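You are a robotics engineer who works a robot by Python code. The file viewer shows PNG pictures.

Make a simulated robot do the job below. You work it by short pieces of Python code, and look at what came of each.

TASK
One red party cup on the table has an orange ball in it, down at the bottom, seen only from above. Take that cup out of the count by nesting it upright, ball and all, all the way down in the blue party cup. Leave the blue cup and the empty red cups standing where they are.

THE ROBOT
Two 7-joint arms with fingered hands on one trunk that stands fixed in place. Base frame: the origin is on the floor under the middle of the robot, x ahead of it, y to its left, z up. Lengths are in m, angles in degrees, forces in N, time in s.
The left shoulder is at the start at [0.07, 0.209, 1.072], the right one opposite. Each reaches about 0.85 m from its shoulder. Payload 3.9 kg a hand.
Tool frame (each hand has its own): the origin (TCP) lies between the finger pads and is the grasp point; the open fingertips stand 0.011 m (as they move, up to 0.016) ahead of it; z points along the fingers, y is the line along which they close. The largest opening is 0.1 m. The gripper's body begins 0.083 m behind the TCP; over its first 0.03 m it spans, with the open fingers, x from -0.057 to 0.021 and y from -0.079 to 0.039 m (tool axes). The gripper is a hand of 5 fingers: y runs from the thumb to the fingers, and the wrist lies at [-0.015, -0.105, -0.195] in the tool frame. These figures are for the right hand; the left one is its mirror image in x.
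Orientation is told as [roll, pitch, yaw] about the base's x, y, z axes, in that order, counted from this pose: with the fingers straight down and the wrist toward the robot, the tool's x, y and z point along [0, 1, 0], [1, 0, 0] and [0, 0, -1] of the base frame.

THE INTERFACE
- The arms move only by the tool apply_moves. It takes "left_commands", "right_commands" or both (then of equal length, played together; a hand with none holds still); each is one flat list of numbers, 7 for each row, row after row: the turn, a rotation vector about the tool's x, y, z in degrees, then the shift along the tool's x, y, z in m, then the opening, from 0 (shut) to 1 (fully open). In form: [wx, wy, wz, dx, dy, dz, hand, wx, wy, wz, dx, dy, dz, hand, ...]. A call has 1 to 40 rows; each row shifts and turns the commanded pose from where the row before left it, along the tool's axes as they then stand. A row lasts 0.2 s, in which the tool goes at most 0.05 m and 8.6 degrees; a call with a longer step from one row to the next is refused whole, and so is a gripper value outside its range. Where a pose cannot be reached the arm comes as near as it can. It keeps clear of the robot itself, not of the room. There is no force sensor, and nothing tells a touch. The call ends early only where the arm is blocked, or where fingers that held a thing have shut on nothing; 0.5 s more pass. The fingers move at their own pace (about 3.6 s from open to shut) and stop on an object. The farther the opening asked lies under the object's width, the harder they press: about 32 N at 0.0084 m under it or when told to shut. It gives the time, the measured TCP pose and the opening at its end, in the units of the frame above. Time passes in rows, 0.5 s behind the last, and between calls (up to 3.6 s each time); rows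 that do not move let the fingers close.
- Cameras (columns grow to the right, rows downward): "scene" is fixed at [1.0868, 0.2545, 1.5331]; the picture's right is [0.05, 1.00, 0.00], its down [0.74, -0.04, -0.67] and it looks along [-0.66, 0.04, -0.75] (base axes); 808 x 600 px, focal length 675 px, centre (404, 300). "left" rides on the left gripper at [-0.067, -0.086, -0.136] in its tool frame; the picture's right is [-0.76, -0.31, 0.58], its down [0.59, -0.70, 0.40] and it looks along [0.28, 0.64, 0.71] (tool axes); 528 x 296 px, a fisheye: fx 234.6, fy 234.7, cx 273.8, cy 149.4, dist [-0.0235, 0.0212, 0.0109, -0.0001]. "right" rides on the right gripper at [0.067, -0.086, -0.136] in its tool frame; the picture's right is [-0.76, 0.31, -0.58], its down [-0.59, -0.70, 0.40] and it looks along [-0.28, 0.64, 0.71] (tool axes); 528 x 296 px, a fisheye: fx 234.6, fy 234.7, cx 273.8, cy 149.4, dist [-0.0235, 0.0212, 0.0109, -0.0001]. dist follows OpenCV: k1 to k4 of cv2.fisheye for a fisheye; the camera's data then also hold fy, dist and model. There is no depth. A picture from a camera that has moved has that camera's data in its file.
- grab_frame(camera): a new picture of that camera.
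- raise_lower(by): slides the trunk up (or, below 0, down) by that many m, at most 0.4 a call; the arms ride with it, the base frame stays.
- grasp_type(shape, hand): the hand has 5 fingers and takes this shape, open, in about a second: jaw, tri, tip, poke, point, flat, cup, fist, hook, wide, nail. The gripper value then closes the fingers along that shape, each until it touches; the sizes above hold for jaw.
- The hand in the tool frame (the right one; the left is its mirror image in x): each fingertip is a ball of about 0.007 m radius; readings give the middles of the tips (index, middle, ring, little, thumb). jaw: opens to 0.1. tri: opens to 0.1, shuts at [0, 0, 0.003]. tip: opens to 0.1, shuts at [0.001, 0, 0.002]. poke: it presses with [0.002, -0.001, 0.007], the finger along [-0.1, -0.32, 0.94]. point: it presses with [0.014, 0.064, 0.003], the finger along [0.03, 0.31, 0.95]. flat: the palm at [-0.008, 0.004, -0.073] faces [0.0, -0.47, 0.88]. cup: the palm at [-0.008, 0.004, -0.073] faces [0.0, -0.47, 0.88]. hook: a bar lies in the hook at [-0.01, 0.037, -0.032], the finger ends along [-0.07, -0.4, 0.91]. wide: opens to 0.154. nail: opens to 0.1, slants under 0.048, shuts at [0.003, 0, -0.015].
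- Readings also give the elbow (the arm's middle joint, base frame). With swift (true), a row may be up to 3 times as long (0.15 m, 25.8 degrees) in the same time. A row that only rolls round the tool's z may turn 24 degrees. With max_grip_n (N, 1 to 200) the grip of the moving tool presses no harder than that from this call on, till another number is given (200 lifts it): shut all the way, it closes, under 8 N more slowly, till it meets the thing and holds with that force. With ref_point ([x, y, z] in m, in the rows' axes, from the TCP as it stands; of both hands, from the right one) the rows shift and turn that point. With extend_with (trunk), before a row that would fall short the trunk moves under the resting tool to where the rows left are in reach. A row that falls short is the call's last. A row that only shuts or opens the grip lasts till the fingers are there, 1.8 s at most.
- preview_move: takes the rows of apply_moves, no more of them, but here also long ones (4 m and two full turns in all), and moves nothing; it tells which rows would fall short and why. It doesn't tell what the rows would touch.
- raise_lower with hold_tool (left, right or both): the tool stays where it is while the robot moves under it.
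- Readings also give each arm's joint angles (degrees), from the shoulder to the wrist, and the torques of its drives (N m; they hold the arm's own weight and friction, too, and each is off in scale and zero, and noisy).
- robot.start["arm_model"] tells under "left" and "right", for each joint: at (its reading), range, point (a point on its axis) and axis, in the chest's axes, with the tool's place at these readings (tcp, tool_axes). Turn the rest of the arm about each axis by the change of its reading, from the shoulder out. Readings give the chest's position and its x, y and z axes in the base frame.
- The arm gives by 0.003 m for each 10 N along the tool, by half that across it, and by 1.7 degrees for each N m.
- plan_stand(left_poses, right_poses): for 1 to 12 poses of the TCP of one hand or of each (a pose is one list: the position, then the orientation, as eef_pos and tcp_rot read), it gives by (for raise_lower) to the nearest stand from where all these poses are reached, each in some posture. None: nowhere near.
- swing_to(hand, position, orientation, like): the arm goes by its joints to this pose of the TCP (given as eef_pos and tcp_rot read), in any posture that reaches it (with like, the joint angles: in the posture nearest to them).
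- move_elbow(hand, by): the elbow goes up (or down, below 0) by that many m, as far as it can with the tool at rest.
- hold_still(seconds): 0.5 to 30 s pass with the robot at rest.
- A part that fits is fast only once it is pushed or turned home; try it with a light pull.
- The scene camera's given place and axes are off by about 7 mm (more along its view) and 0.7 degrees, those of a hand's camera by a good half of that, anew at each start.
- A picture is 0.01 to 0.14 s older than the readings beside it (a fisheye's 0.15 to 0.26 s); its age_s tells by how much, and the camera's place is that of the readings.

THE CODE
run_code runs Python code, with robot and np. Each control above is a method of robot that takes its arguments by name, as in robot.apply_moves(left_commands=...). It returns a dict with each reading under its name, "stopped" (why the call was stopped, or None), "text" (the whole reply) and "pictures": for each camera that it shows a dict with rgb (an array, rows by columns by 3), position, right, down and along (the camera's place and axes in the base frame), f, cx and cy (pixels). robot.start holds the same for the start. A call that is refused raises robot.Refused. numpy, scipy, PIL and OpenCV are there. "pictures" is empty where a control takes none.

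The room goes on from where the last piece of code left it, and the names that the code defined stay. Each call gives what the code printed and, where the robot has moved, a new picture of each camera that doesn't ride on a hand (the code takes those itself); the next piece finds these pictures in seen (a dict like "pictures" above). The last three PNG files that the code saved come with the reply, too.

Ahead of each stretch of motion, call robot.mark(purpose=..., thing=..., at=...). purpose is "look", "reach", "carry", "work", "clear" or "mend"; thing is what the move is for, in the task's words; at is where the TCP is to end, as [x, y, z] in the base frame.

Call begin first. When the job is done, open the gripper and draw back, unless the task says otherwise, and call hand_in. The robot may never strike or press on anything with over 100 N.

Request:
begin()

```text
The code runs in /workdir/runs/start0.
t: 0.0
left_eef_pos: [0.3628, 0.475, 1.1168]
left_tcp_rot: [0.0, -0.1, 25.8]
left_opening: 0.1
left_shape: jaw
left_fingertips: [[-0.0061, 0.0551, 0.0002], [0.0112, 0.057, 0.0038], [0.0279, 0.0577, 0.0], [0.043, 0.0537, -0.021], [0.0003, -0.0576, 0.0032]]
left_joint angles: [126.0, 101.4, 103.5, 115.3, -47.5, -136.7, 83.2]
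left_joint torques: [4.52, -5.08, 3.95, -0.23, -0.42, 0.01, 0.08]
left_elbow: [0.0434, 0.4956, 1.0612]
right_eef_pos: [0.4993, 0.0001, 1.0969]
right_tcp_rot: [0.1, 0.0, 25.8]
right_opening: 0.1
right_shape: jaw
right_fingertips: [[0.0055, 0.0556, 0.0008], [-0.0118, 0.0569, 0.0039], [-0.028, 0.0567, 0.0004], [-0.0428, 0.0528, -0.0209], [0.0007, -0.0586, 0.0032]]
right_joint angles: [149.8, 30.8, 59.6, 104.2, 98.4, 65.7, -158.5]
right_joint torques: [10.21, 0.9, 5.89, -6.02, -0.28, -0.67, -0.07]
right_elbow: [0.2143, -0.333, 1.2917]
trunk travel left (down, up): [-0.714, 0.126]
chest position: [-0.0003, -0.0003, 1.0718]
chest axes: [[1.0, 0.0, 0.0], [0.0, 1.0, 0.0], [0.0, 0.0, 1.0]]
at 0 s; pictures: scene
```

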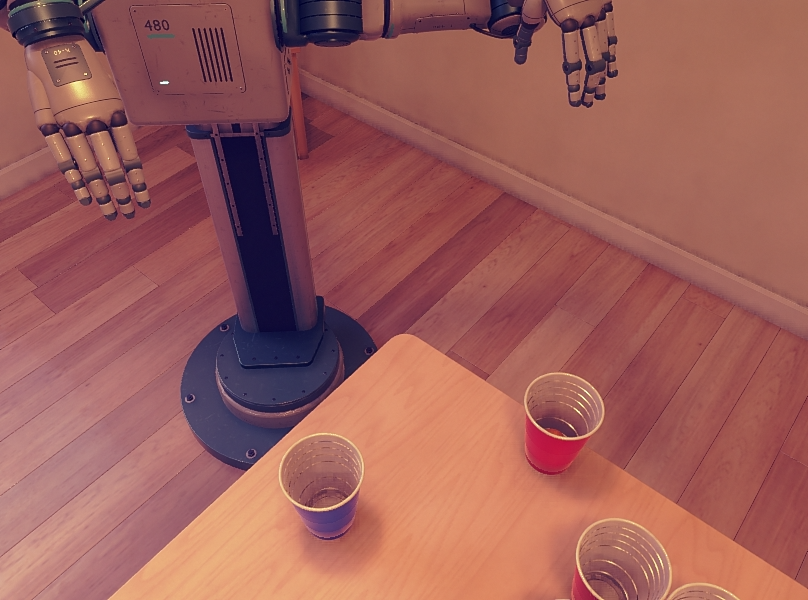

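```python
from PIL import Image
print(robot.start.keys())
print(robot.start['arm_model'])
P={}
for c in ['scene','left','right']:
    r=robot.grab_frame(camera=c)
    p=r['pictures'][c]; P[c]=p
    print(c,{k:v for k,v in p.items() if k!='rgb'})
im=Image.fromarray(P['scene']['rgb'])
im.crop((250,340,808,600)).resize((1674,780),Image.LANCZOS).save('s.png')
for c in ['left','right']:
    Image.fromarray(P[c]['rgb']).resize((1056,592),Image.LANCZOS).save(c+'.png')
```

```text
dict_keys(['stopped', 'text', 't', 'left_eef_pos', 'left_tcp_rot', 'left_opening', 'left_shape', 'left_fingertips', 'left_joint angles', 'left_joint torques', 'left_elbow', 'right_eef_pos', 'right_tcp_rot', 'right_opening', 'right_shape', 'right_fingertips', 'right_joint angles', 'right_joint torques', 'right_elbow', 'trunk travel left (down, up)', 'chest position', 'chest axes', 'pictures', 'arm_model'])
{'left': {'at': [125.95, 101.42, 103.46, 115.32, -47.55, -136.74, 83.2], 'range': [[-66.0, 170.0], [-23.0, 147.0], [-147.0, 147.0], [2.0, 144.0], [-164.0, 164.0], [-164.0, 164.0], [-172.0, 172.0]], 'point': [[0.07, 0.1395, 0.0], [0.07, 0.2087, 0.0], [0.0561, 0.2935, -0.01], [0.0427, 0.4969, -0.0113], [0.1157, 0.4992, 0.0734], [0.2629, 0.443, 0.2397], [0.2927, 0.4575, 0.1957]], 'axis': [[0.0, -1.0, 0.0], [-0.5871, 0.0, 0.8095], [0.1603, -0.9802, 0.1162], [0.7557, 0.0461, -0.6533], [-0.6426, 0.2451, -0.726], [-0.844, -0.5231, -0.1186], [-0.5418, -0.2629, 0.7983]], 'slides': [False, False, False, False, False, False, False], 'tcp': [0.3641, 0.4755, 0.0447], 'tool_axes': [[-0.4363, 0.8998, 0.0003], [0.8998, 0.4363, 0.0005], [0.0004, 0.0005, -1.0]]}, 'right': {'at': [149.76, 30.79, 59.58, 104.24, 98.35, 65.72, -158.51], 'range': [[-66.0, 170.0], [-23.0, 147.0], [-147.0, 147.0], [2.0, 144.0], [-164.0, 164.0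], [-164.0, 164.0], [-172.0, 172.0]], 'point': [[0.07, -0.1395, 0.0], [0.07, -0.2088, 0.0], [0.1074, -0.253, 0.0642], [0.2142, -0.3343, 0.2176], [0.2889, -0.2526, 0.2334], [0.411, -0.0593, 0.2196], [0.4408, -0.0448, 0.1757]], 'axis': [[0.0, -1.0, 0.0], [0.8639, 0.0, -0.5036], [0.4326, -0.5119, 0.7422], [-0.6145, 0.435, 0.6582], [0.5331, 0.8439, -0.0601], [-0.309, 0.7458, -0.5902], [0.5414, 0.263, -0.7986]], 'slides': [False, False, False, False, False, False, False], 'tcp': [0.4991, 0.0002, 0.0247], 'tool_axes': [[-0.4366, 0.8996, 0.0002], [0.8996, 0.4366, 0.0001], [0.0, 0.0002, -1.0]]}}
scene {'position': array([1.0868, 0.2545, 1.5331]), 'right': array([0.0543, 0.9985, 0.    ]), 'down': array([ 0.7449, -0.0405, -0.6659]), 'along': array([-0.6649,  0.0361, -0.746 ]), 'f': 674.7, 'cx': 404.0, 'cy': 300.0, 'age_s': 0.107}
left {'position': array([0.3147, 0.3783, 1.2522]), 'right': array([ 0.0546, -0.8146, -0.5775]), 'down': array([-0.8902,  0.2222, -0.3975]), 'along': array([ 0.4521,  0.5359, -0.7131]), 'f': 234.6, 'cx': 273.8, 'cy': 149.4, 'fy': 234.7, 'dist': array([-0.0235,  0.0212,  0.0109, -0.0001]), 'model': 'fisheye', 'age_s': 0.182}
right {'position': array([0.3935, 0.0203, 1.233 ]), 'right': array([ 0.6064, -0.5473,  0.5768]), 'down': array([-0.3759, -0.8365, -0.3986]), 'along': array([ 0.7007,  0.0249, -0.713 ]), 'f': 234.6, 'cx': 273.8, 'cy': 149.4, 'fy': 234.7, 'dist': array([-0.0235,  0.0212,  0.0109, -0.0001]), 'model': 'fisheye', 'age_s': 0.208}
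at 0 s; pictures: s.png, left.png, right.png
```

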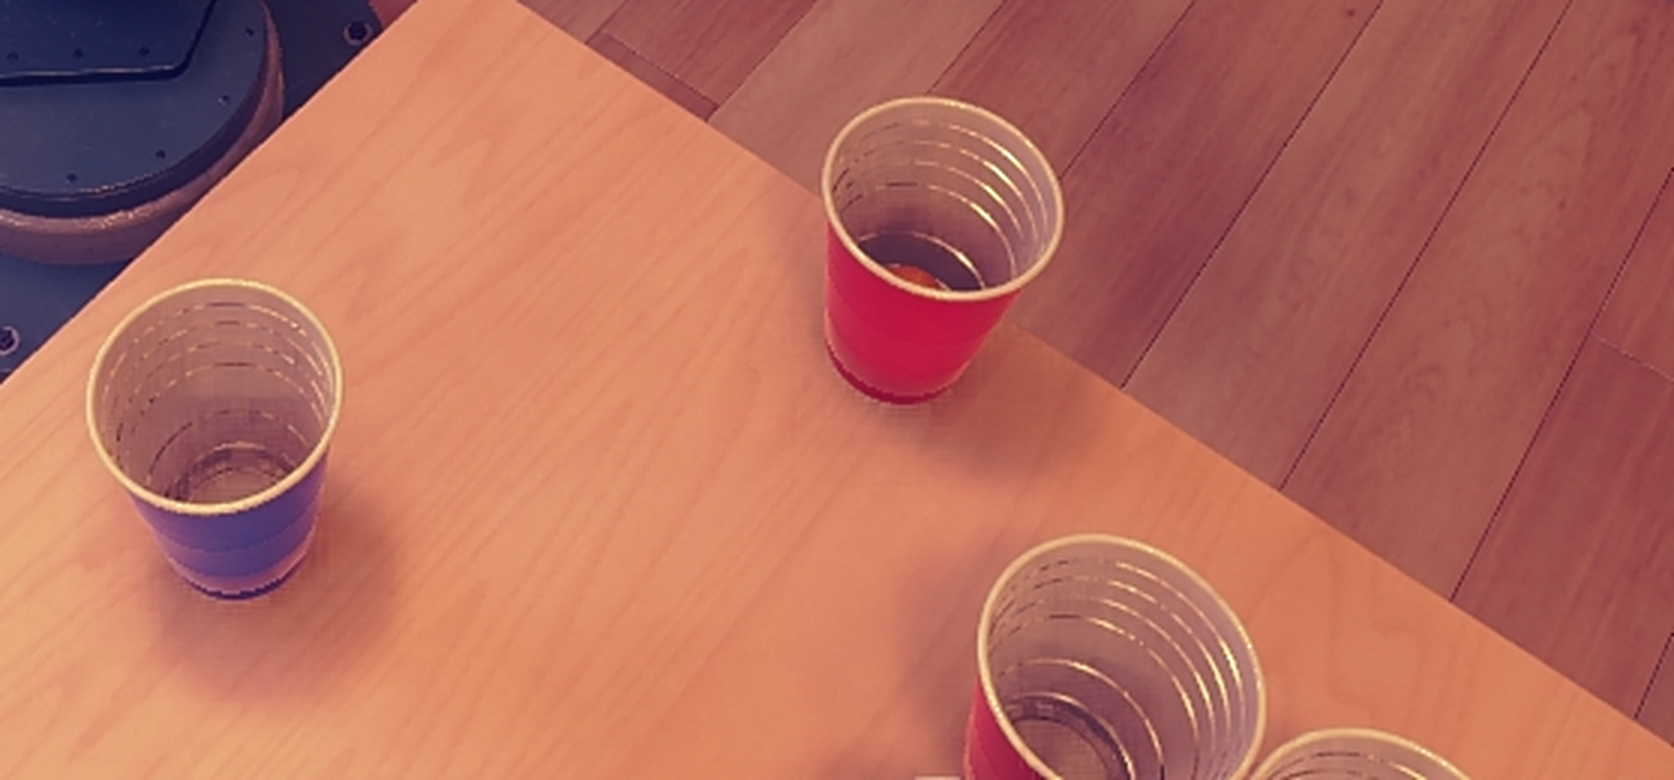

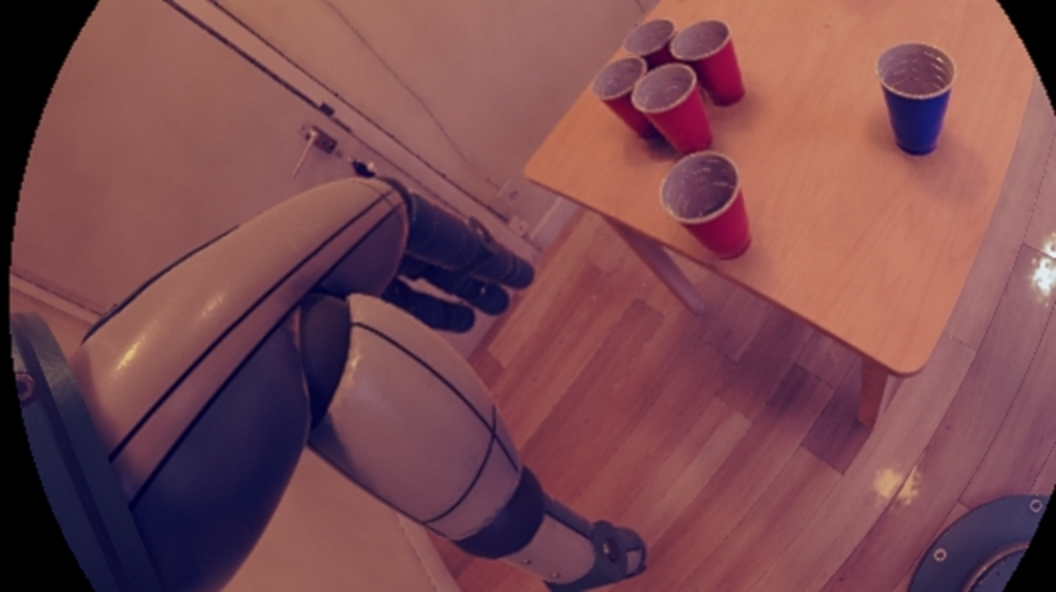

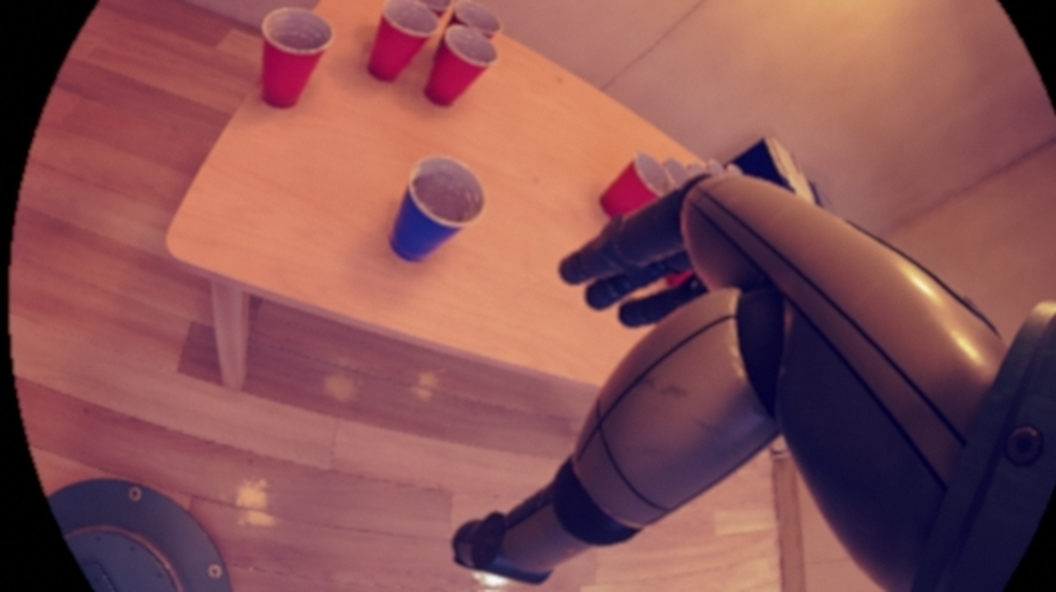

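```python
im=Image.fromarray(P['scene']['rgb'])
a=im.crop((510,360,630,490)).resize((840,910),Image.BICUBIC)
b=im.crop((262,420,382,550)).resize((840,910),Image.BICUBIC)
o=Image.new('RGB',(1680,910));o.paste(a,(0,0));o.paste(b,(840,0));o.save('s.png')
Image.fromarray(P['left']['rgb']).crop((280,0,500,140)).resize((1540,980),Image.BICUBIC).save('left.png')
Image.fromarray(P['right']['rgb']).crop((110,0,330,140)).resize((1540,980),Image.BICUBIC).save('right.png')
```

```text
at 0 s; pictures: s.png, left.png, right.png
```

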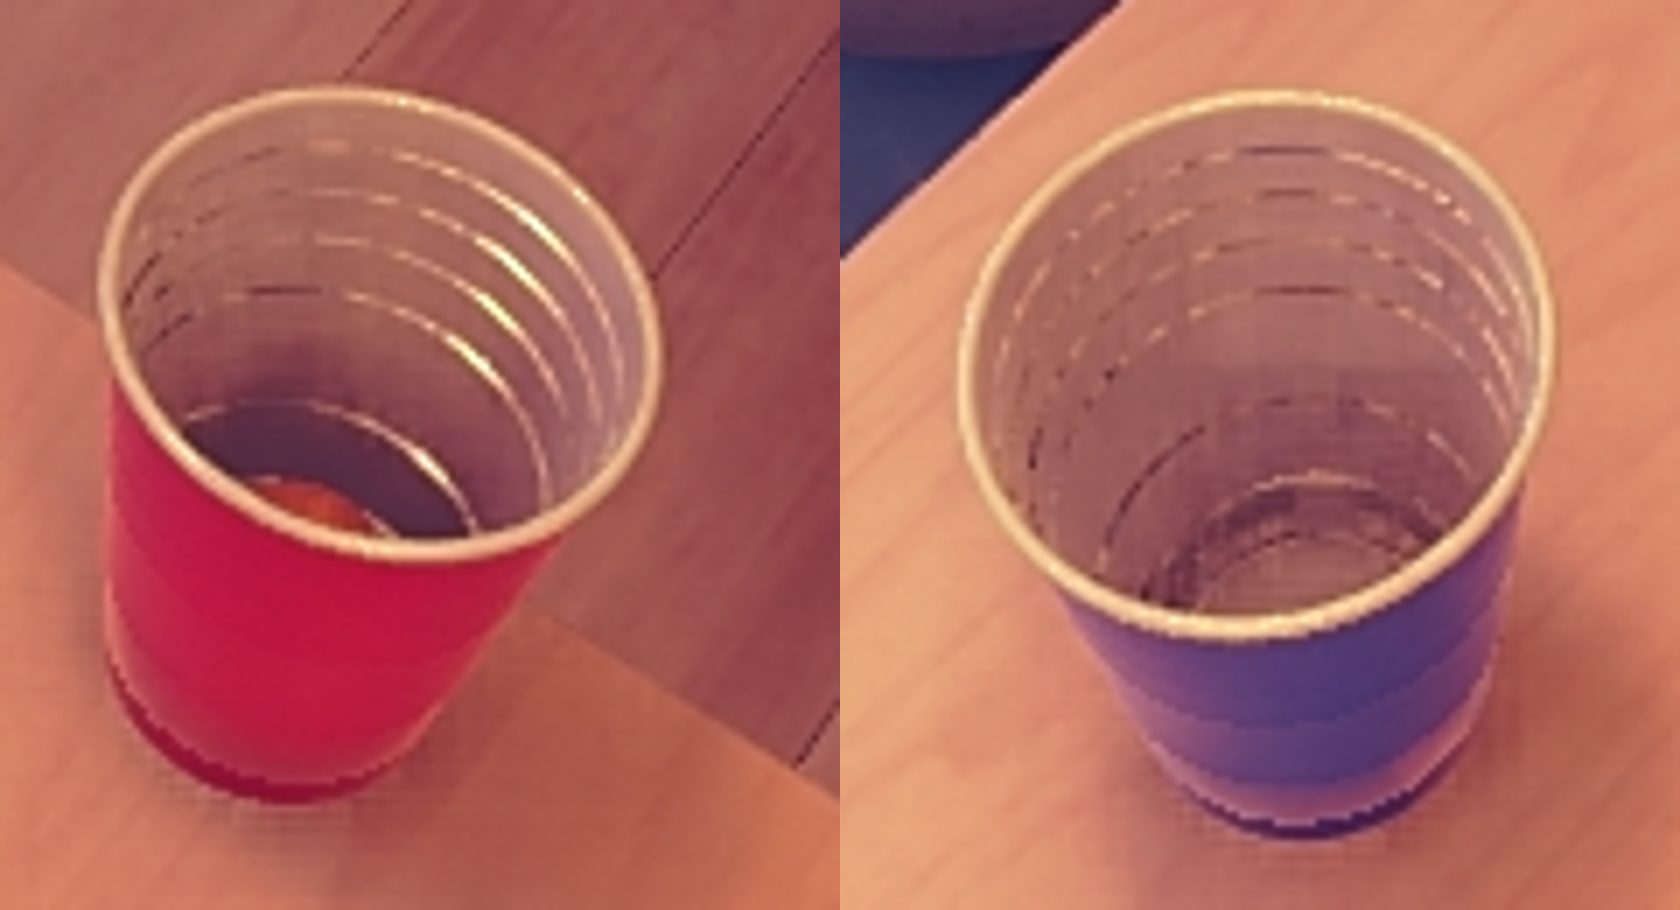

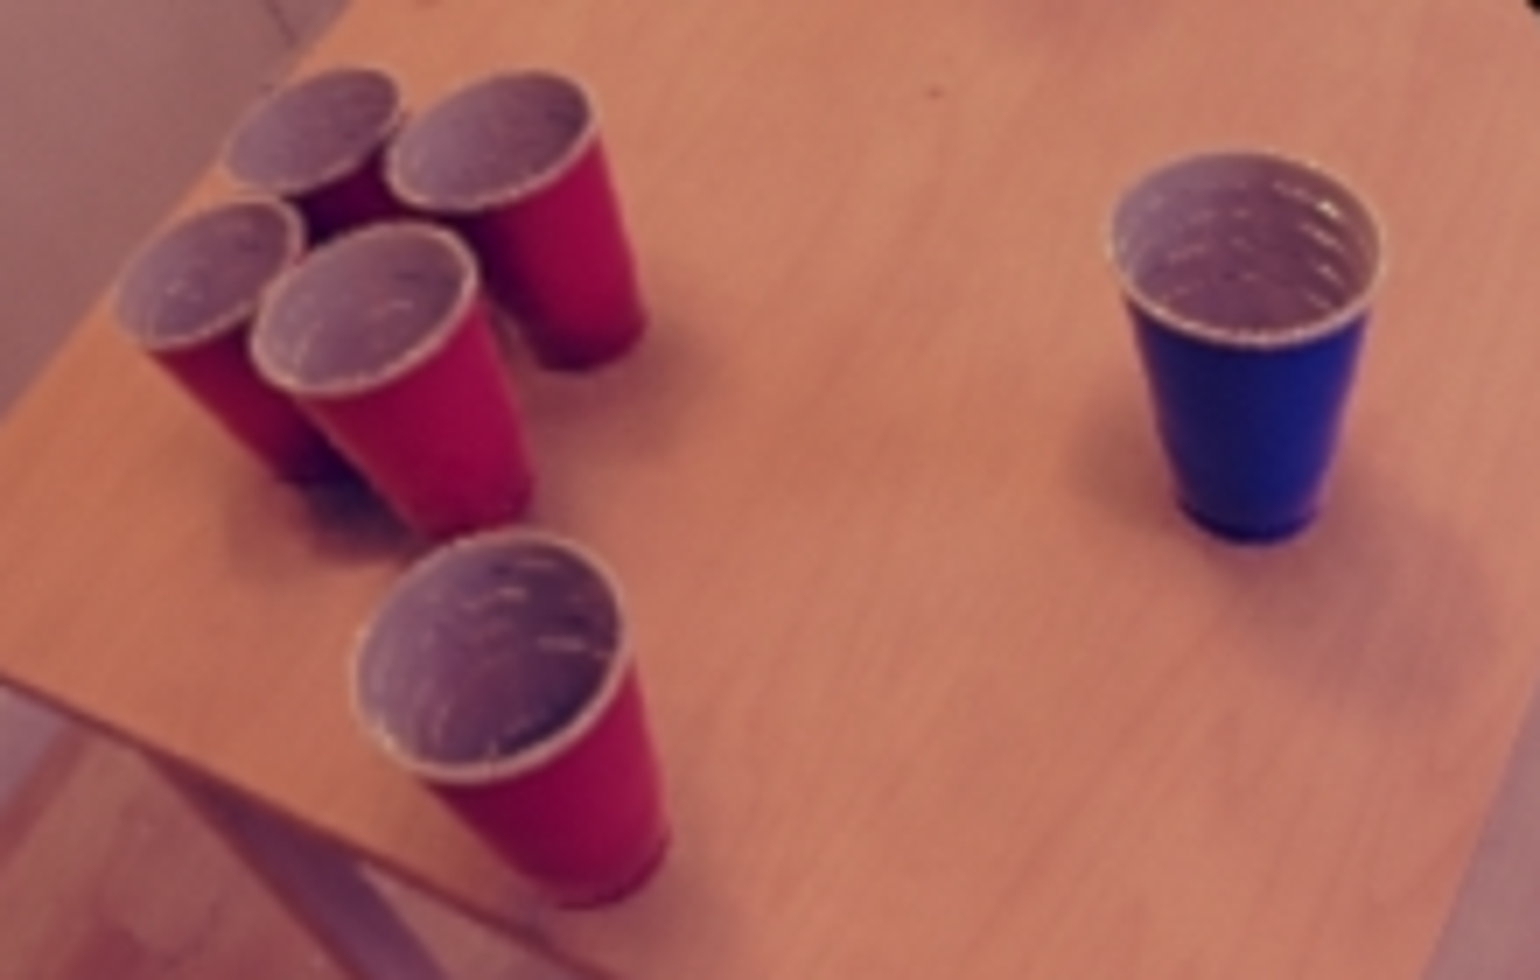

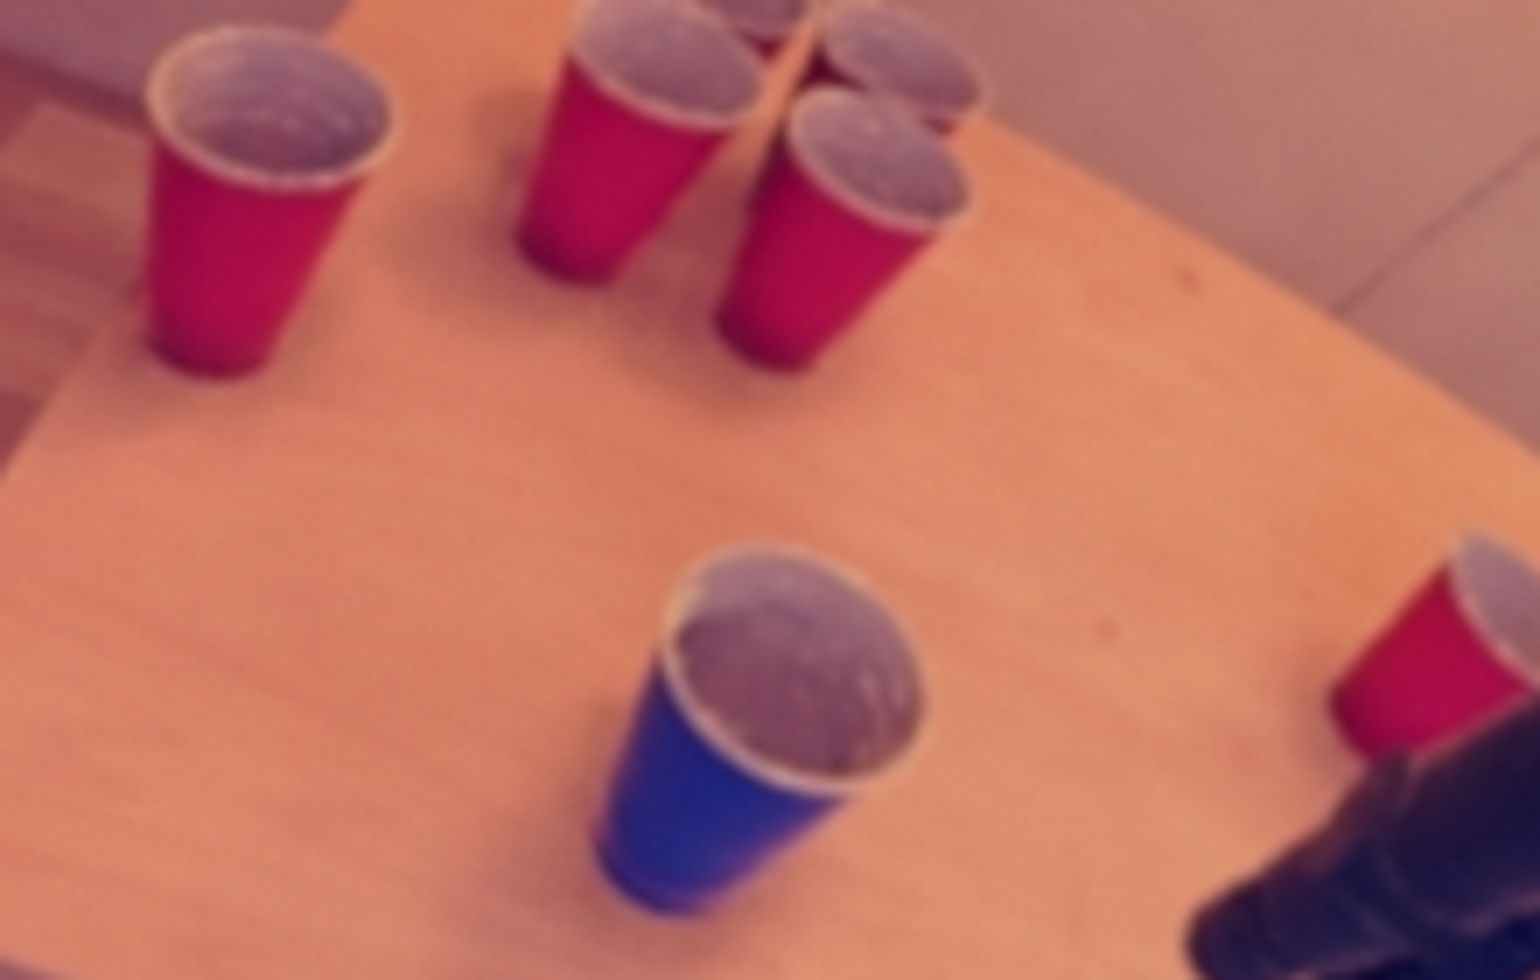

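```python
import cv2
from scipy.optimize import least_squares
from scipy.spatial.transform import Rotation as Ro
from scipy.ndimage import map_coordinates, gaussian_filter
def Rc(p): return np.array([p['right'],p['down'],p['along']])
def proj(p,X,d=None):
    X=np.atleast_2d(X); R=Rc(p); c=np.array(p['position'])
    Y=(X-c)@R.T
    if d is not None: Y=Ro.from_rotvec(d[3:]).apply(Y-d[:3])
    if p.get('model')=='fisheye':
        r=np.hypot(Y[:,0],Y[:,1]); th=np.arctan2(r,Y[:,2]); k=p['dist']
        td=th*(1+k[0]*th**2+k[1]*th**4+k[2]*th**6+k[3]*th**8)
        return np.c_[p['cx']+p['f']*td*Y[:,0]/r,p['cy']+p['fy']*td*Y[:,1]/r]
    return np.c_[p['cx']+p['f']*Y[:,0]/Y[:,2],p['cy']+p['f']*Y[:,1]/Y[:,2]]
def ray(p,uv):
    uv=np.atleast_2d(uv).astype(float)
    if p.get('model')=='fisheye':
        K=np.array([[p['f'],0,p['cx']],[0,p['fy'],p['cy']],[0,0,1]])
        n=cv2.fisheye.undistortPoints(uv[None],K,np.array(p['dist']))[0]
    else: n=(uv-[p['cx'],p['cy']])/p['f']
    v=np.c_[n,np.ones(len(n))]@Rc(p)
    return v/np.linalg.norm(v,axis=1)[:,None]
def circ(c,r,n=360):
    t=np.linspace(0,2*np.pi,n,endpoint=False); return np.c_[c[0]+r*np.cos(t),c[1]+r*np.sin(t),np.full(n,c[2])]
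def sd(curve,pts):
    out=[]
    for q in pts:
        i=np.argmin(((curve-q)**2).sum(1)); t=curve[(i+1)%len(curve)]-curve[i-1]; t/=np.linalg.norm(t)
        out.append(t[0]*(q-curve[i])[1]-t[1]*(q-curve[i])[0])
    return np.array(out)
def cv_(pts,o,s): return np.array(pts)/s+np.array(o)-0.5
obs={('scene','r'):cv_([(340,95),(450,113),(580,195),(640,290),(653,370),(620,465),(540,530),(420,552),(300,527),(200,465),(125,365),(107,280),(135,190),(220,120)],(510,360),7),
('scene','b'):cv_([(1290,97),(1400,117),(1500,200),(1547,330),(1520,460),(1440,560),(1330,617),(1230,630),(1120,605),(1020,525),(965,390),(990,270),(1080,165),(1180,115)],(262-120,420),7),
('left','r'):cv_([(520,535),(590,560),(627,630),(600,705),(540,757),(470,775),(400,750),(357,675),(385,600),(450,548)],(280,0),7),
('left','b'):cv_([(1240,152),(1330,178),(1382,245),(1350,310),(1260,340),(1170,318),(1110,240),(1150,177)],(280,0),7),
('right','r'):cv_([(255,28),(340,50),(393,115),(360,167),(290,183),(205,160),(153,97),(185,45)],(110,0),7),
('right','b'):cv_([(770,545),(860,585),(922,690),(895,765),(830,788),(740,755),(675,675),(672,615),(710,562)],(110,0),7)}
base={('scene','r'):cv_([(112,680),(150,742),(215,788),(290,803),(360,787)],(510,360),7),
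('scene','b'):cv_([(1175,790),(1240,830),(1310,842),(1385,820),(1445,765)],(262-120,420),7),
('left','r'):cv_([(545,902),(590,910),(640,885),(668,840)],(280,0),7),
('left','b'):cv_([(1185,515),(1215,537),(1255,545),(1305,530)],(280,0),7),
('right','r'):cv_([(152,350),(185,372),(220,379),(260,369)],(110,0),7),
('right','b'):cv_([(598,860),(630,898),(670,914),(705,907)],(110,0),7)}
cams=['scene','left','right']
def res(x):
    cr=[x[0],x[1],x[4]];cb=[x[2],x[3],x[4]];out=[]
    for i,c in enumerate(cams):
        d=x[8+6*i:14+6*i]
        for k,cc in (('r',cr),('b',cb)):
            out+=list(sd(proj(P[c],circ(cc,x[5]),d),obs[c,k])/0.5)
            out+=list(sd(proj(P[c],circ([cc[0],cc[1],x[6]],x[7]),d),base[c,k])/0.7)
        s=1 if c=='scene' else .6
        out+=list(d[:3]/(np.array([.004,.004,.007])*s))+list(d[3:]/(np.radians(.45)*s))
    return np.array(out)
x0=np.r_[.62,.46,.68,.15,.86,.045,.74,.03,np.zeros(18)]
f=least_squares(res,x0,x_scale=.01);print(f.x.round(4),f.cost)
print(np.sqrt(np.diag(np.linalg.inv(f.jac.T@f.jac)))[:8].round(4))
X0=f.x.copy()
```

```text
[ 6.509e-01  4.756e-01  7.226e-01  1.908e-01  8.626e-01  4.570e-02
  7.477e-01  3.040e-02  6.000e-04 -4.100e-03 -2.600e-03 -6.900e-03
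 -7.300e-03  7.400e-03  3.000e-04  6.000e-04  3.800e-03  6.000e-04
 -7.000e-04 -1.200e-03  1.000e-03  4.000e-04  1.600e-03  4.100e-03
 -3.600e-03  4.300e-03] 18.447984588537732
[0.003  0.003  0.0032 0.0021 0.0041 0.0003 0.0052 0.0009]
at 0 s; pictures: none, as the robot has not moved
```

```python
R0=np.array([[0,1,0],[1,0,0],[0,0,-1.]]).T
def Rof(rpy): return Ro.from_euler('xyz',rpy,degrees=True).as_matrix()@R0
S=dict(robot.start)
def upd(r):
    S.update({k:v for k,v in r.items() if k!='pictures'}); return r
def rows_from(poses,p=None,R=None):
    p=np.array(S['left_eef_pos']) if p is None else np.array(p); R=Rof(S['left_tcp_rot']) if R is None else R
    out=[]
    for q,Q,g in poses:
        out+=list(Ro.from_matrix(R.T@Q).as_rotvec(degrees=True))+list(R.T@(np.array(q)-p))+[g]
        p,R=np.array(q),Q
    return [float(v) for v in out]
from scipy.special import comb
def bez(ctrl,rpy,g0,g1,n,p=None,rpy0=None):
    p=np.array(S['left_eef_pos'] if p is None else p); R=Rof(S['left_tcp_rot'] if rpy0 is None else rpy0)
    C=np.array([p]+[np.array(c) for c in ctrl]); m=len(C)-1
    t=np.linspace(0,1,500); B=np.array([comb(m,i)*t**i*(1-t)**(m-i) for i in range(m+1)]).T@C
    L=np.r_[0,np.cumsum(np.linalg.norm(np.diff(B,axis=0),axis=1))]; L=L/L[-1]
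    w=Ro.from_matrix(R.T@Rof(rpy)).as_rotvec(); out=[]
    for i in range(1,n+1):
        u=i/n; s=.5-.5*np.cos(np.pi*u)
        out.append((np.array([np.interp(s,L,B[:,k]) for k in range(3)]),R@Ro.from_rotvec(w*s).as_matrix(),g0+(g1-g0)*s))
    return out
a=bez([[.56,.472,1.08],[.652,.472,1.0],[.652,.472,.92]],[0,0,25.8],1,.8,14)
b=bez([[.652,.472,.86]],[0,0,25.8],.8,.8,4,a[-1][0],[0,0,25.8])
c=bez([[.652,.472,1.05],[.724,.187,1.05],[.724,.187,1.0]],[0,0,15],.8,.8,14,b[-1][0],[0,0,25.8])
d=bez([[.724,.187,.87]],[0,0,15],.8,.8,6,c[-1][0],[0,0,15])
print(robot.preview_move(left_commands=rows_from(a+b+c+d))['text'])
```

```text
every row is in reach
left fingertips at the last pose, as now bent (base frame): [[0.78, 0.196, 0.87], [0.778, 0.213, 0.866], [0.774, 0.23, 0.87], [0.767, 0.244, 0.891], [0.67, 0.173, 0.867]]
at 0 s; pictures: scene
```

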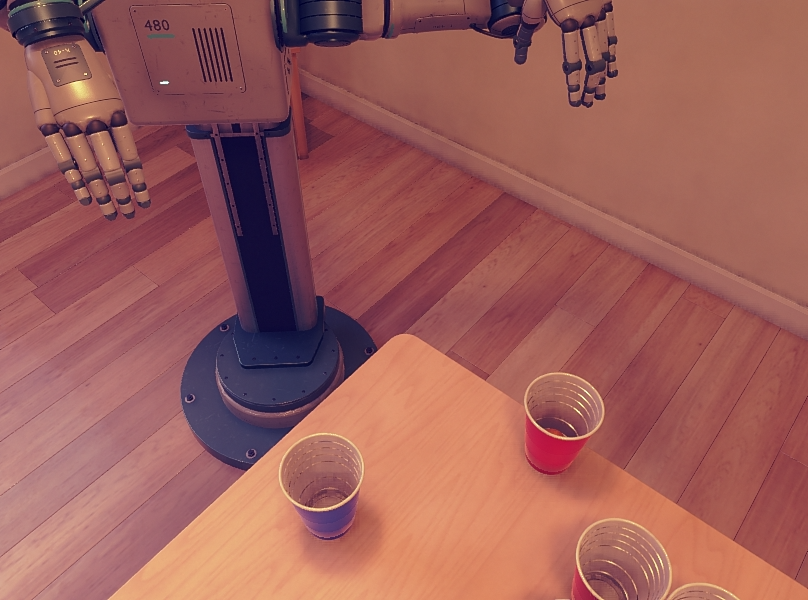

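```python
robot.mark(purpose='reach',thing='red party cup with the orange ball',at=[.652,.472,.86])
r=upd(robot.grasp_type(shape='wide',hand='left')); print(r['left_fingertips'],r['left_opening'])
a=bez([[.56,.472,1.08],[.652,.472,1.0],[.652,.472,.91]],[0,0,25.8],1,.8,13)
r=upd(robot.apply_moves(left_commands=rows_from(a))); print(r['text'])
def snap():
    Q={}
    for c in cams: Q[c]=robot.grab_frame(camera=c)['pictures'][c]
    for c in ['left','right']: Image.fromarray(Q[c]['rgb']).resize((1584,888),Image.BICUBIC).save(c+'.png')
    return Q
P1=snap(); S1=dict(S)
```

```text
[[-0.0054, 0.0829, -0.019], [0.0114, 0.0817, -0.0139], [0.0282, 0.0818, -0.0162], [0.0469, 0.0722, -0.038], [0.0002, -0.0856, -0.0126]] 0.151
t: 4.0
left_eef_pos: [0.6525, 0.4725, 0.9091]
left_tcp_rot: [0.0, -0.1, 25.8]
left_opening: 0.1248
left_shape: wide
left_fingertips: [[-0.0065, 0.0648, -0.007], [0.0108, 0.0675, -0.0045], [0.0267, 0.0699, -0.0073], [0.0422, 0.0641, -0.0281], [0.0, -0.0656, -0.0011]]
left_joint angles: [99.5, 65.7, 81.9, 74.1, -88.9, -72.4, 59.7]
left_joint torques: [13.6, -1.05, 5.87, 0.41, -0.5, 0.28, 0.15]
left_elbow: [0.2174, 0.4603, 1.0934]
right_eef_pos: [0.4993, 0.0001, 1.0969]
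right_tcp_rot: [0.1, 0.0, 25.8]
right_opening: 0.1
right_shape: jaw
right_fingertips: [[0.0055, 0.0556, 0.0008], [-0.0118, 0.0569, 0.0039], [-0.028, 0.0567, 0.0004], [-0.0428, 0.0528, -0.0209], [0.0007, -0.0586, 0.0032]]
right_joint angles: [149.7, 30.8, 59.5, 104.5, 98.2, 65.4, -158.2]
right_joint torques: [10.3, 1.12, 5.9, -6.0, -0.24, -0.65, -0.06]
right_elbow: [0.2144, -0.3351, 1.2935]
left joints allow a turn about the tool's z of: [70.0, -80.0]
trunk travel left (down, up): [-0.714, 0.126]
chest position: [0.0001, -0.0005, 1.0744]
chest axes: [[1.0, 0.0, 0.0], [0.0, 1.0, 0.0], [0.0, 0.0, 1.0]]
at 4 s; pictures: scene, left.png, right.png
```

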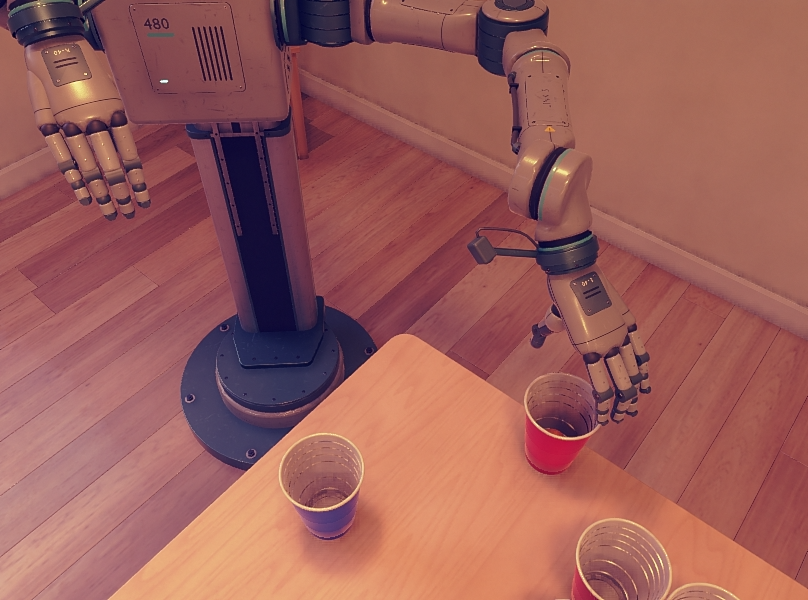

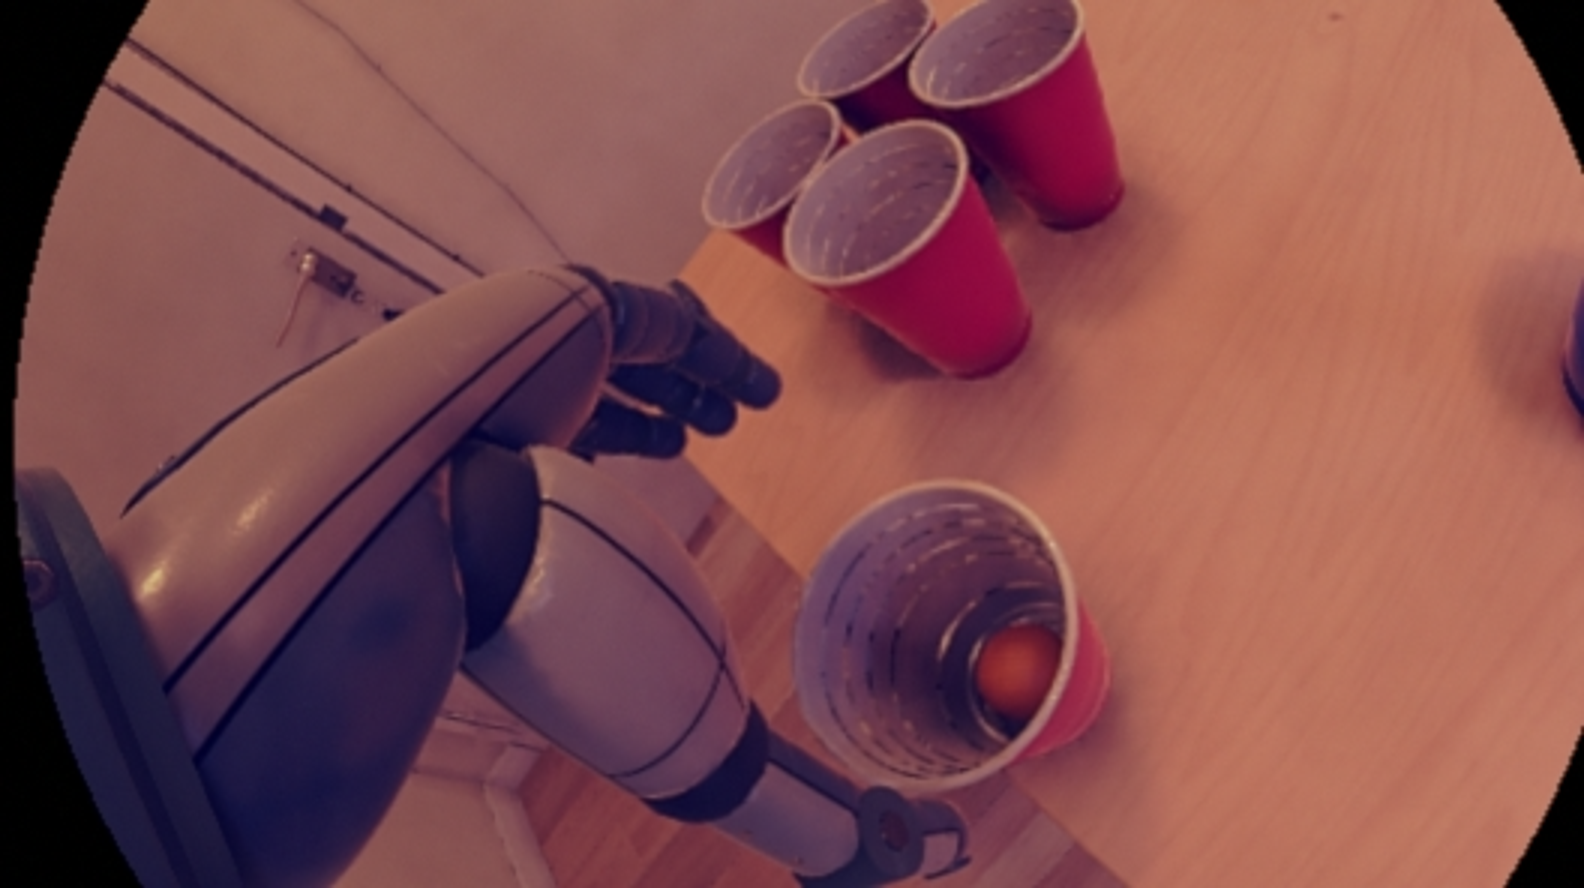

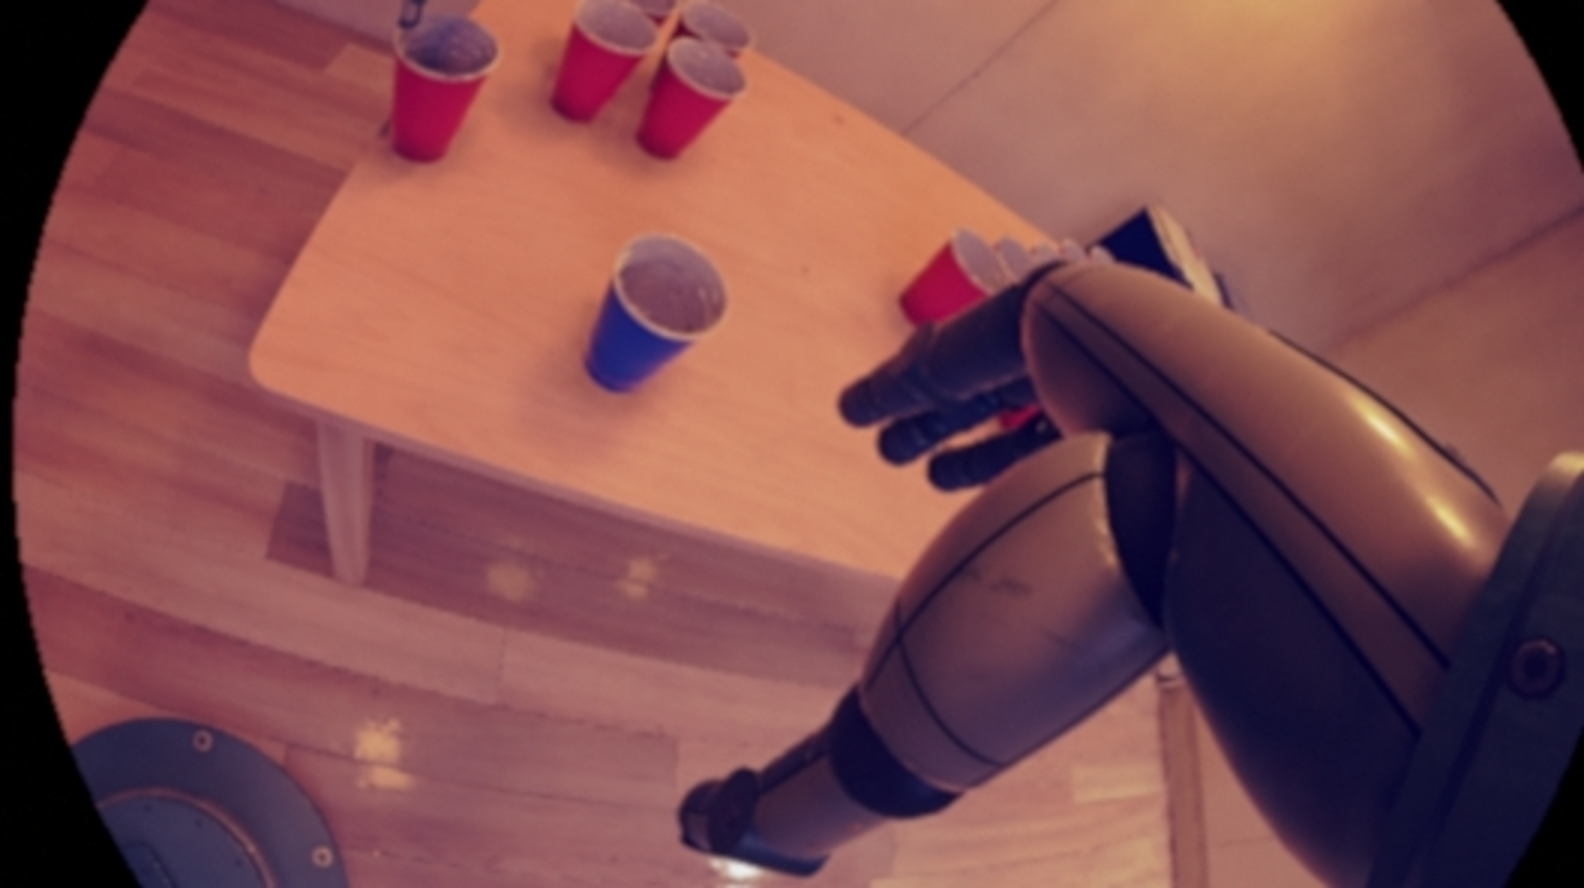

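```python
from PIL import ImageDraw
def tips(S,h='left'): return np.array(S[h+'_eef_pos'])+np.array(S[h+'_fingertips'])@Rof(S[h+'_tcp_rot']).T
def over(p,box,s,curves=(),pts=(),d=None,gain=1):
    im=Image.fromarray((255*(p['rgb']/255.)**(1/gain)).astype('uint8')).crop(box); im=im.resize((im.width*s,im.height*s),Image.BICUBIC); D=ImageDraw.Draw(im)
    T=lambda X:(proj(p,X,d)+.5-np.array(box[:2]))*s
    for c in curves:
        for u in T(c): D.ellipse([u[0]-1.5,u[1]-1.5,u[0]+1.5,u[1]+1.5],fill='lime')
    for X in pts:
        v=X-np.array(p['position']); v/=np.linalg.norm(v); e=np.cross(v,[0,0,1]); e/=np.linalg.norm(e); g=np.cross(v,e)
        t=np.linspace(0,2*np.pi,20)[:,None]
        D.line([tuple(u) for u in T(X+.007*(np.cos(t)*e+np.sin(t)*g))],fill='cyan')
    return im
x=X0
cv=[circ([x[0],x[1],x[4]],x[5],40),circ([x[0],x[1],x[6]],x[7],30)]
over(P1['scene'],(510,310,670,480),6,cv,tips(S1),x[8:14],1.3).save('s.png')
over(P1['left'],(190,90,390,296),5,cv,tips(S1),x[14:20],1.5).save('left.png')
A=over(P['scene'],(60,160,170,230),7,[],tips(robot.start,'right'),x[8:14],1.3);B=over(P['scene'],(505,35,630,115),7,[],tips(robot.start),x[8:14],1.3)
o=Image.new('RGB',(1650,560));o.paste(A,(0,0));o.paste(B,(770,0));o.save('t.png')
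```

```text
at 4 s; pictures: s.png, left.png, t.png
```

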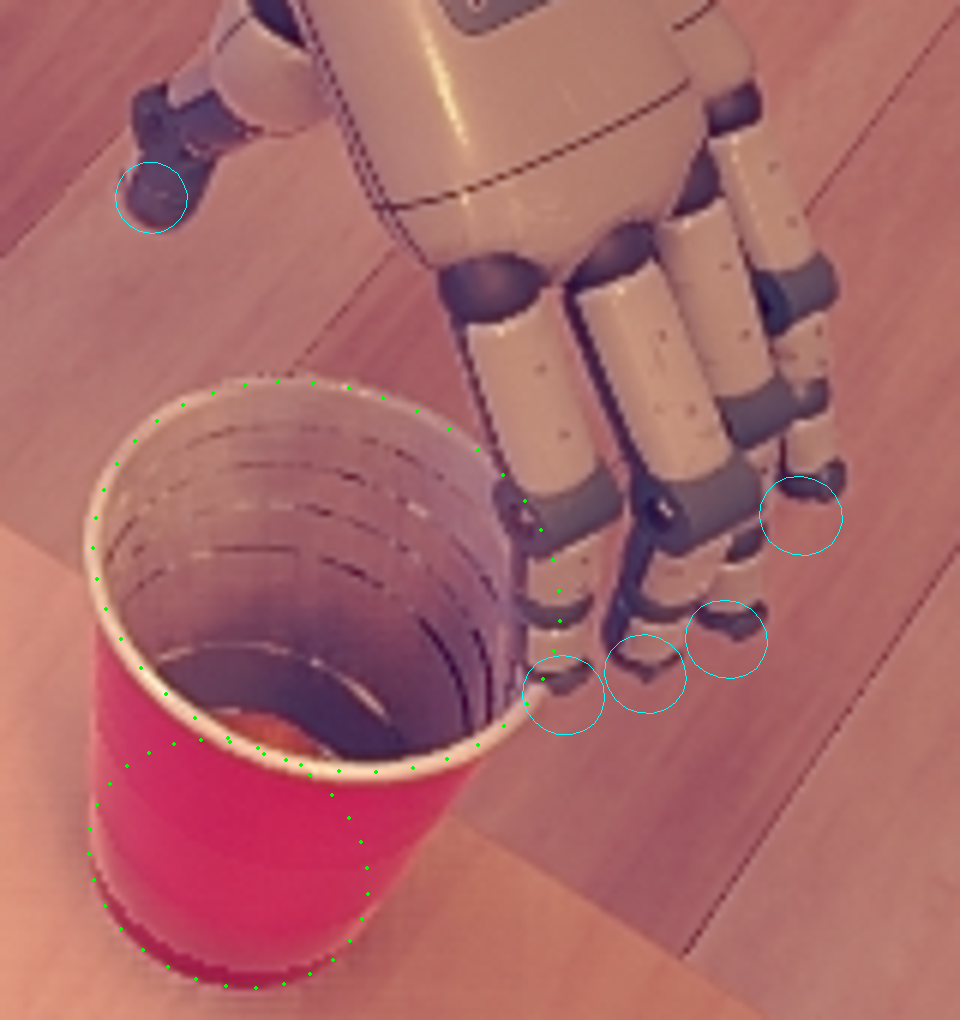

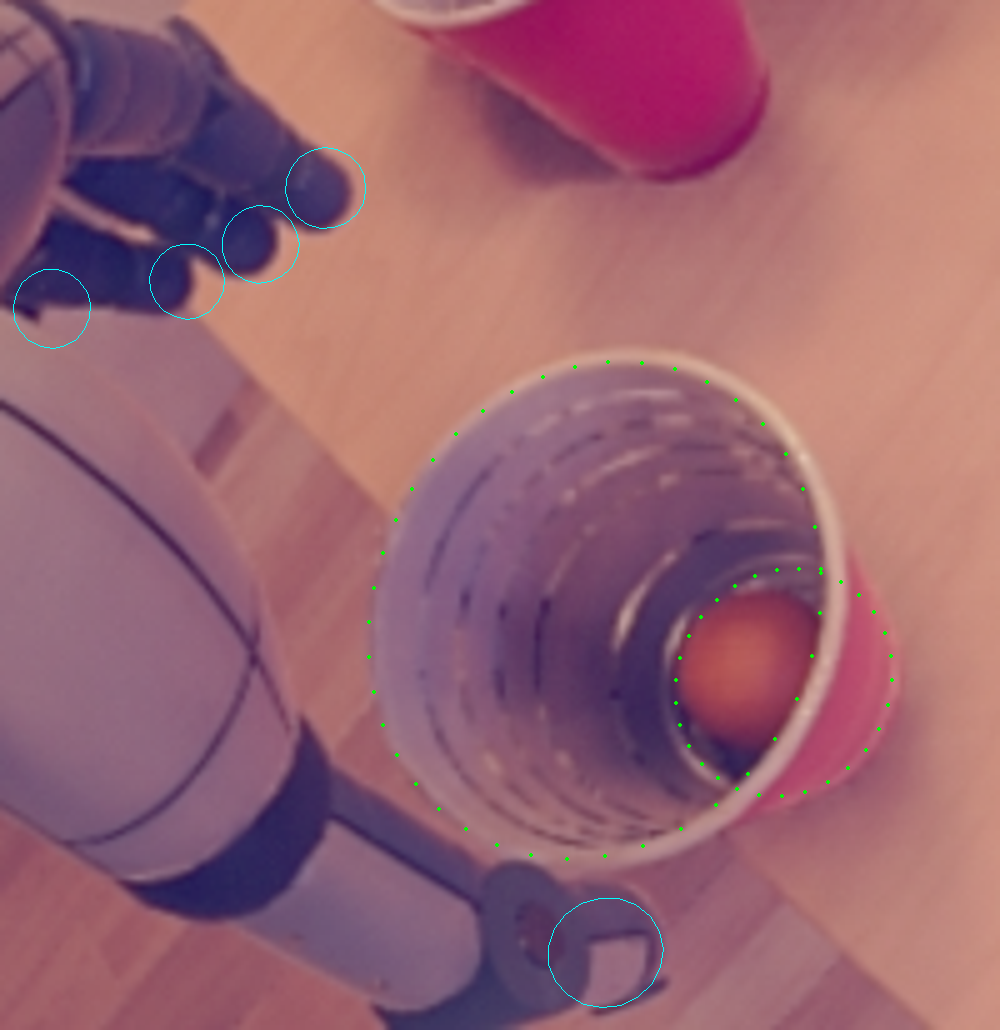

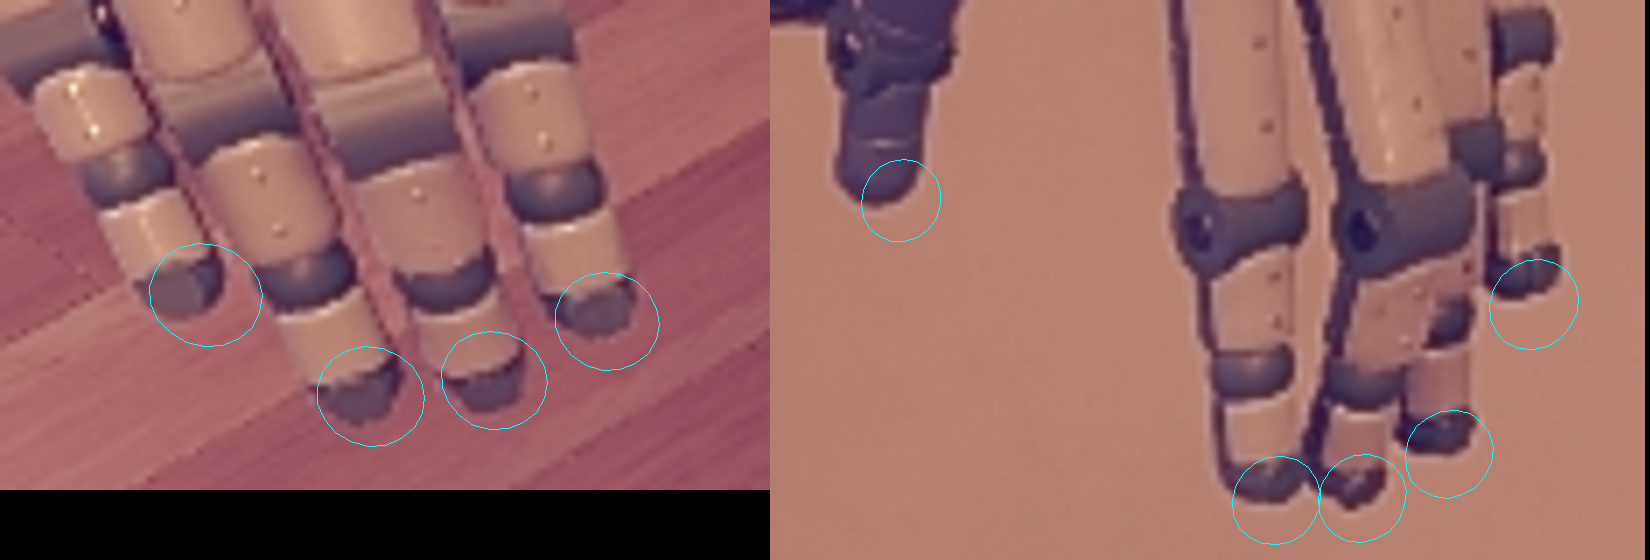

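```python
o1=cv_([(625,353),(700,368),(765,412),(805,462),(833,535),(840,600),(826,680),(790,750),(740,808),(660,850),(580,865),(500,850),(430,795),(385,715),(373,630),(392,545),(440,458),(520,388),(570,363)],(190,90),5)
ft_s=np.vstack([cv_([(160,190),(560,665),(645,645),(730,608),(808,472)],(510,310),6),cv_([(180,280),(355,385),(483,375),(592,300)],(60,160),7),cv_([(878,168),(1262,468),(1352,472),(1437,422),(1522,266)],(505-110,35),7)])
Ft_s=np.vstack([tips(S1)[[4,0,1,2,3]],tips(robot.start,'right')[[3,2,1,0]],tips(robot.start)[[4,0,1,2,3]]])
ft_l=cv_([(318,192),(247,240),(162,277),(605,945)],(190,90),5); Ft_l=tips(S1)[[0,1,2,4]]
def res2(x,w=1):
    out=list(res(x[:26]))
    out+=list(sd(proj(P1['left'],circ(np.array([x[0],x[1],x[4]])+x[26:29],x[5]),x[14:20]),o1)/.5)+list(x[26:29]/.0006)
    out+=list(w*(proj(P['scene'],Ft_s,x[8:14])-ft_s).ravel()/4)+list(w*(proj(P1['left'],Ft_l,x[14:20])-ft_l).ravel()/3)
    return np.array(out)
for w in (0,1):
    f=least_squares(res2,np.r_[X0,0,0,0],x_scale=.01,args=(w,));print(f.x.round(4).tolist(),f.cost)
    print(np.sqrt(np.diag(np.linalg.inv(f.jac.T@f.jac)))[:8].round(4))
X1=f.x.copy()
```

```text
[0.6509, 0.4729, 0.7222, 0.1889, 0.864, 0.0456, 0.7496, 0.0303, -0.0006, -0.0041, -0.002, -0.0079, -0.0064, 0.0063, -0.0007, 0.001, 0.006, -0.0041, -0.0069, -0.0017, 0.0017, 0.0009, 0.0014, 0.0047, -0.0047, 0.0037, 0.0002, -0.0005, 0.0002] 29.564266405531953
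[0.0022 0.0022 0.0024 0.0019 0.0027 0.0002 0.0035 0.0009]
[0.6523, 0.475, 0.7229, 0.1903, 0.8598, 0.0457, 0.7451, 0.0304, 0.0007, -0.0016, -0.0005, -0.007, -0.0075, 0.004, 0.0003, 0.0021, 0.01, -0.0045, -0.0063, -0.0029, -0.0001, 0.0008, 0.0041, 0.0062, -0.0032, 0.003, -0.0001, -0.0005, 0.0004] 36.61009200285857
[0.001  0.0011 0.0012 0.001  0.0015 0.0002 0.0025 0.0009]
at 4 s; pictures: none, as the robot has not moved
```

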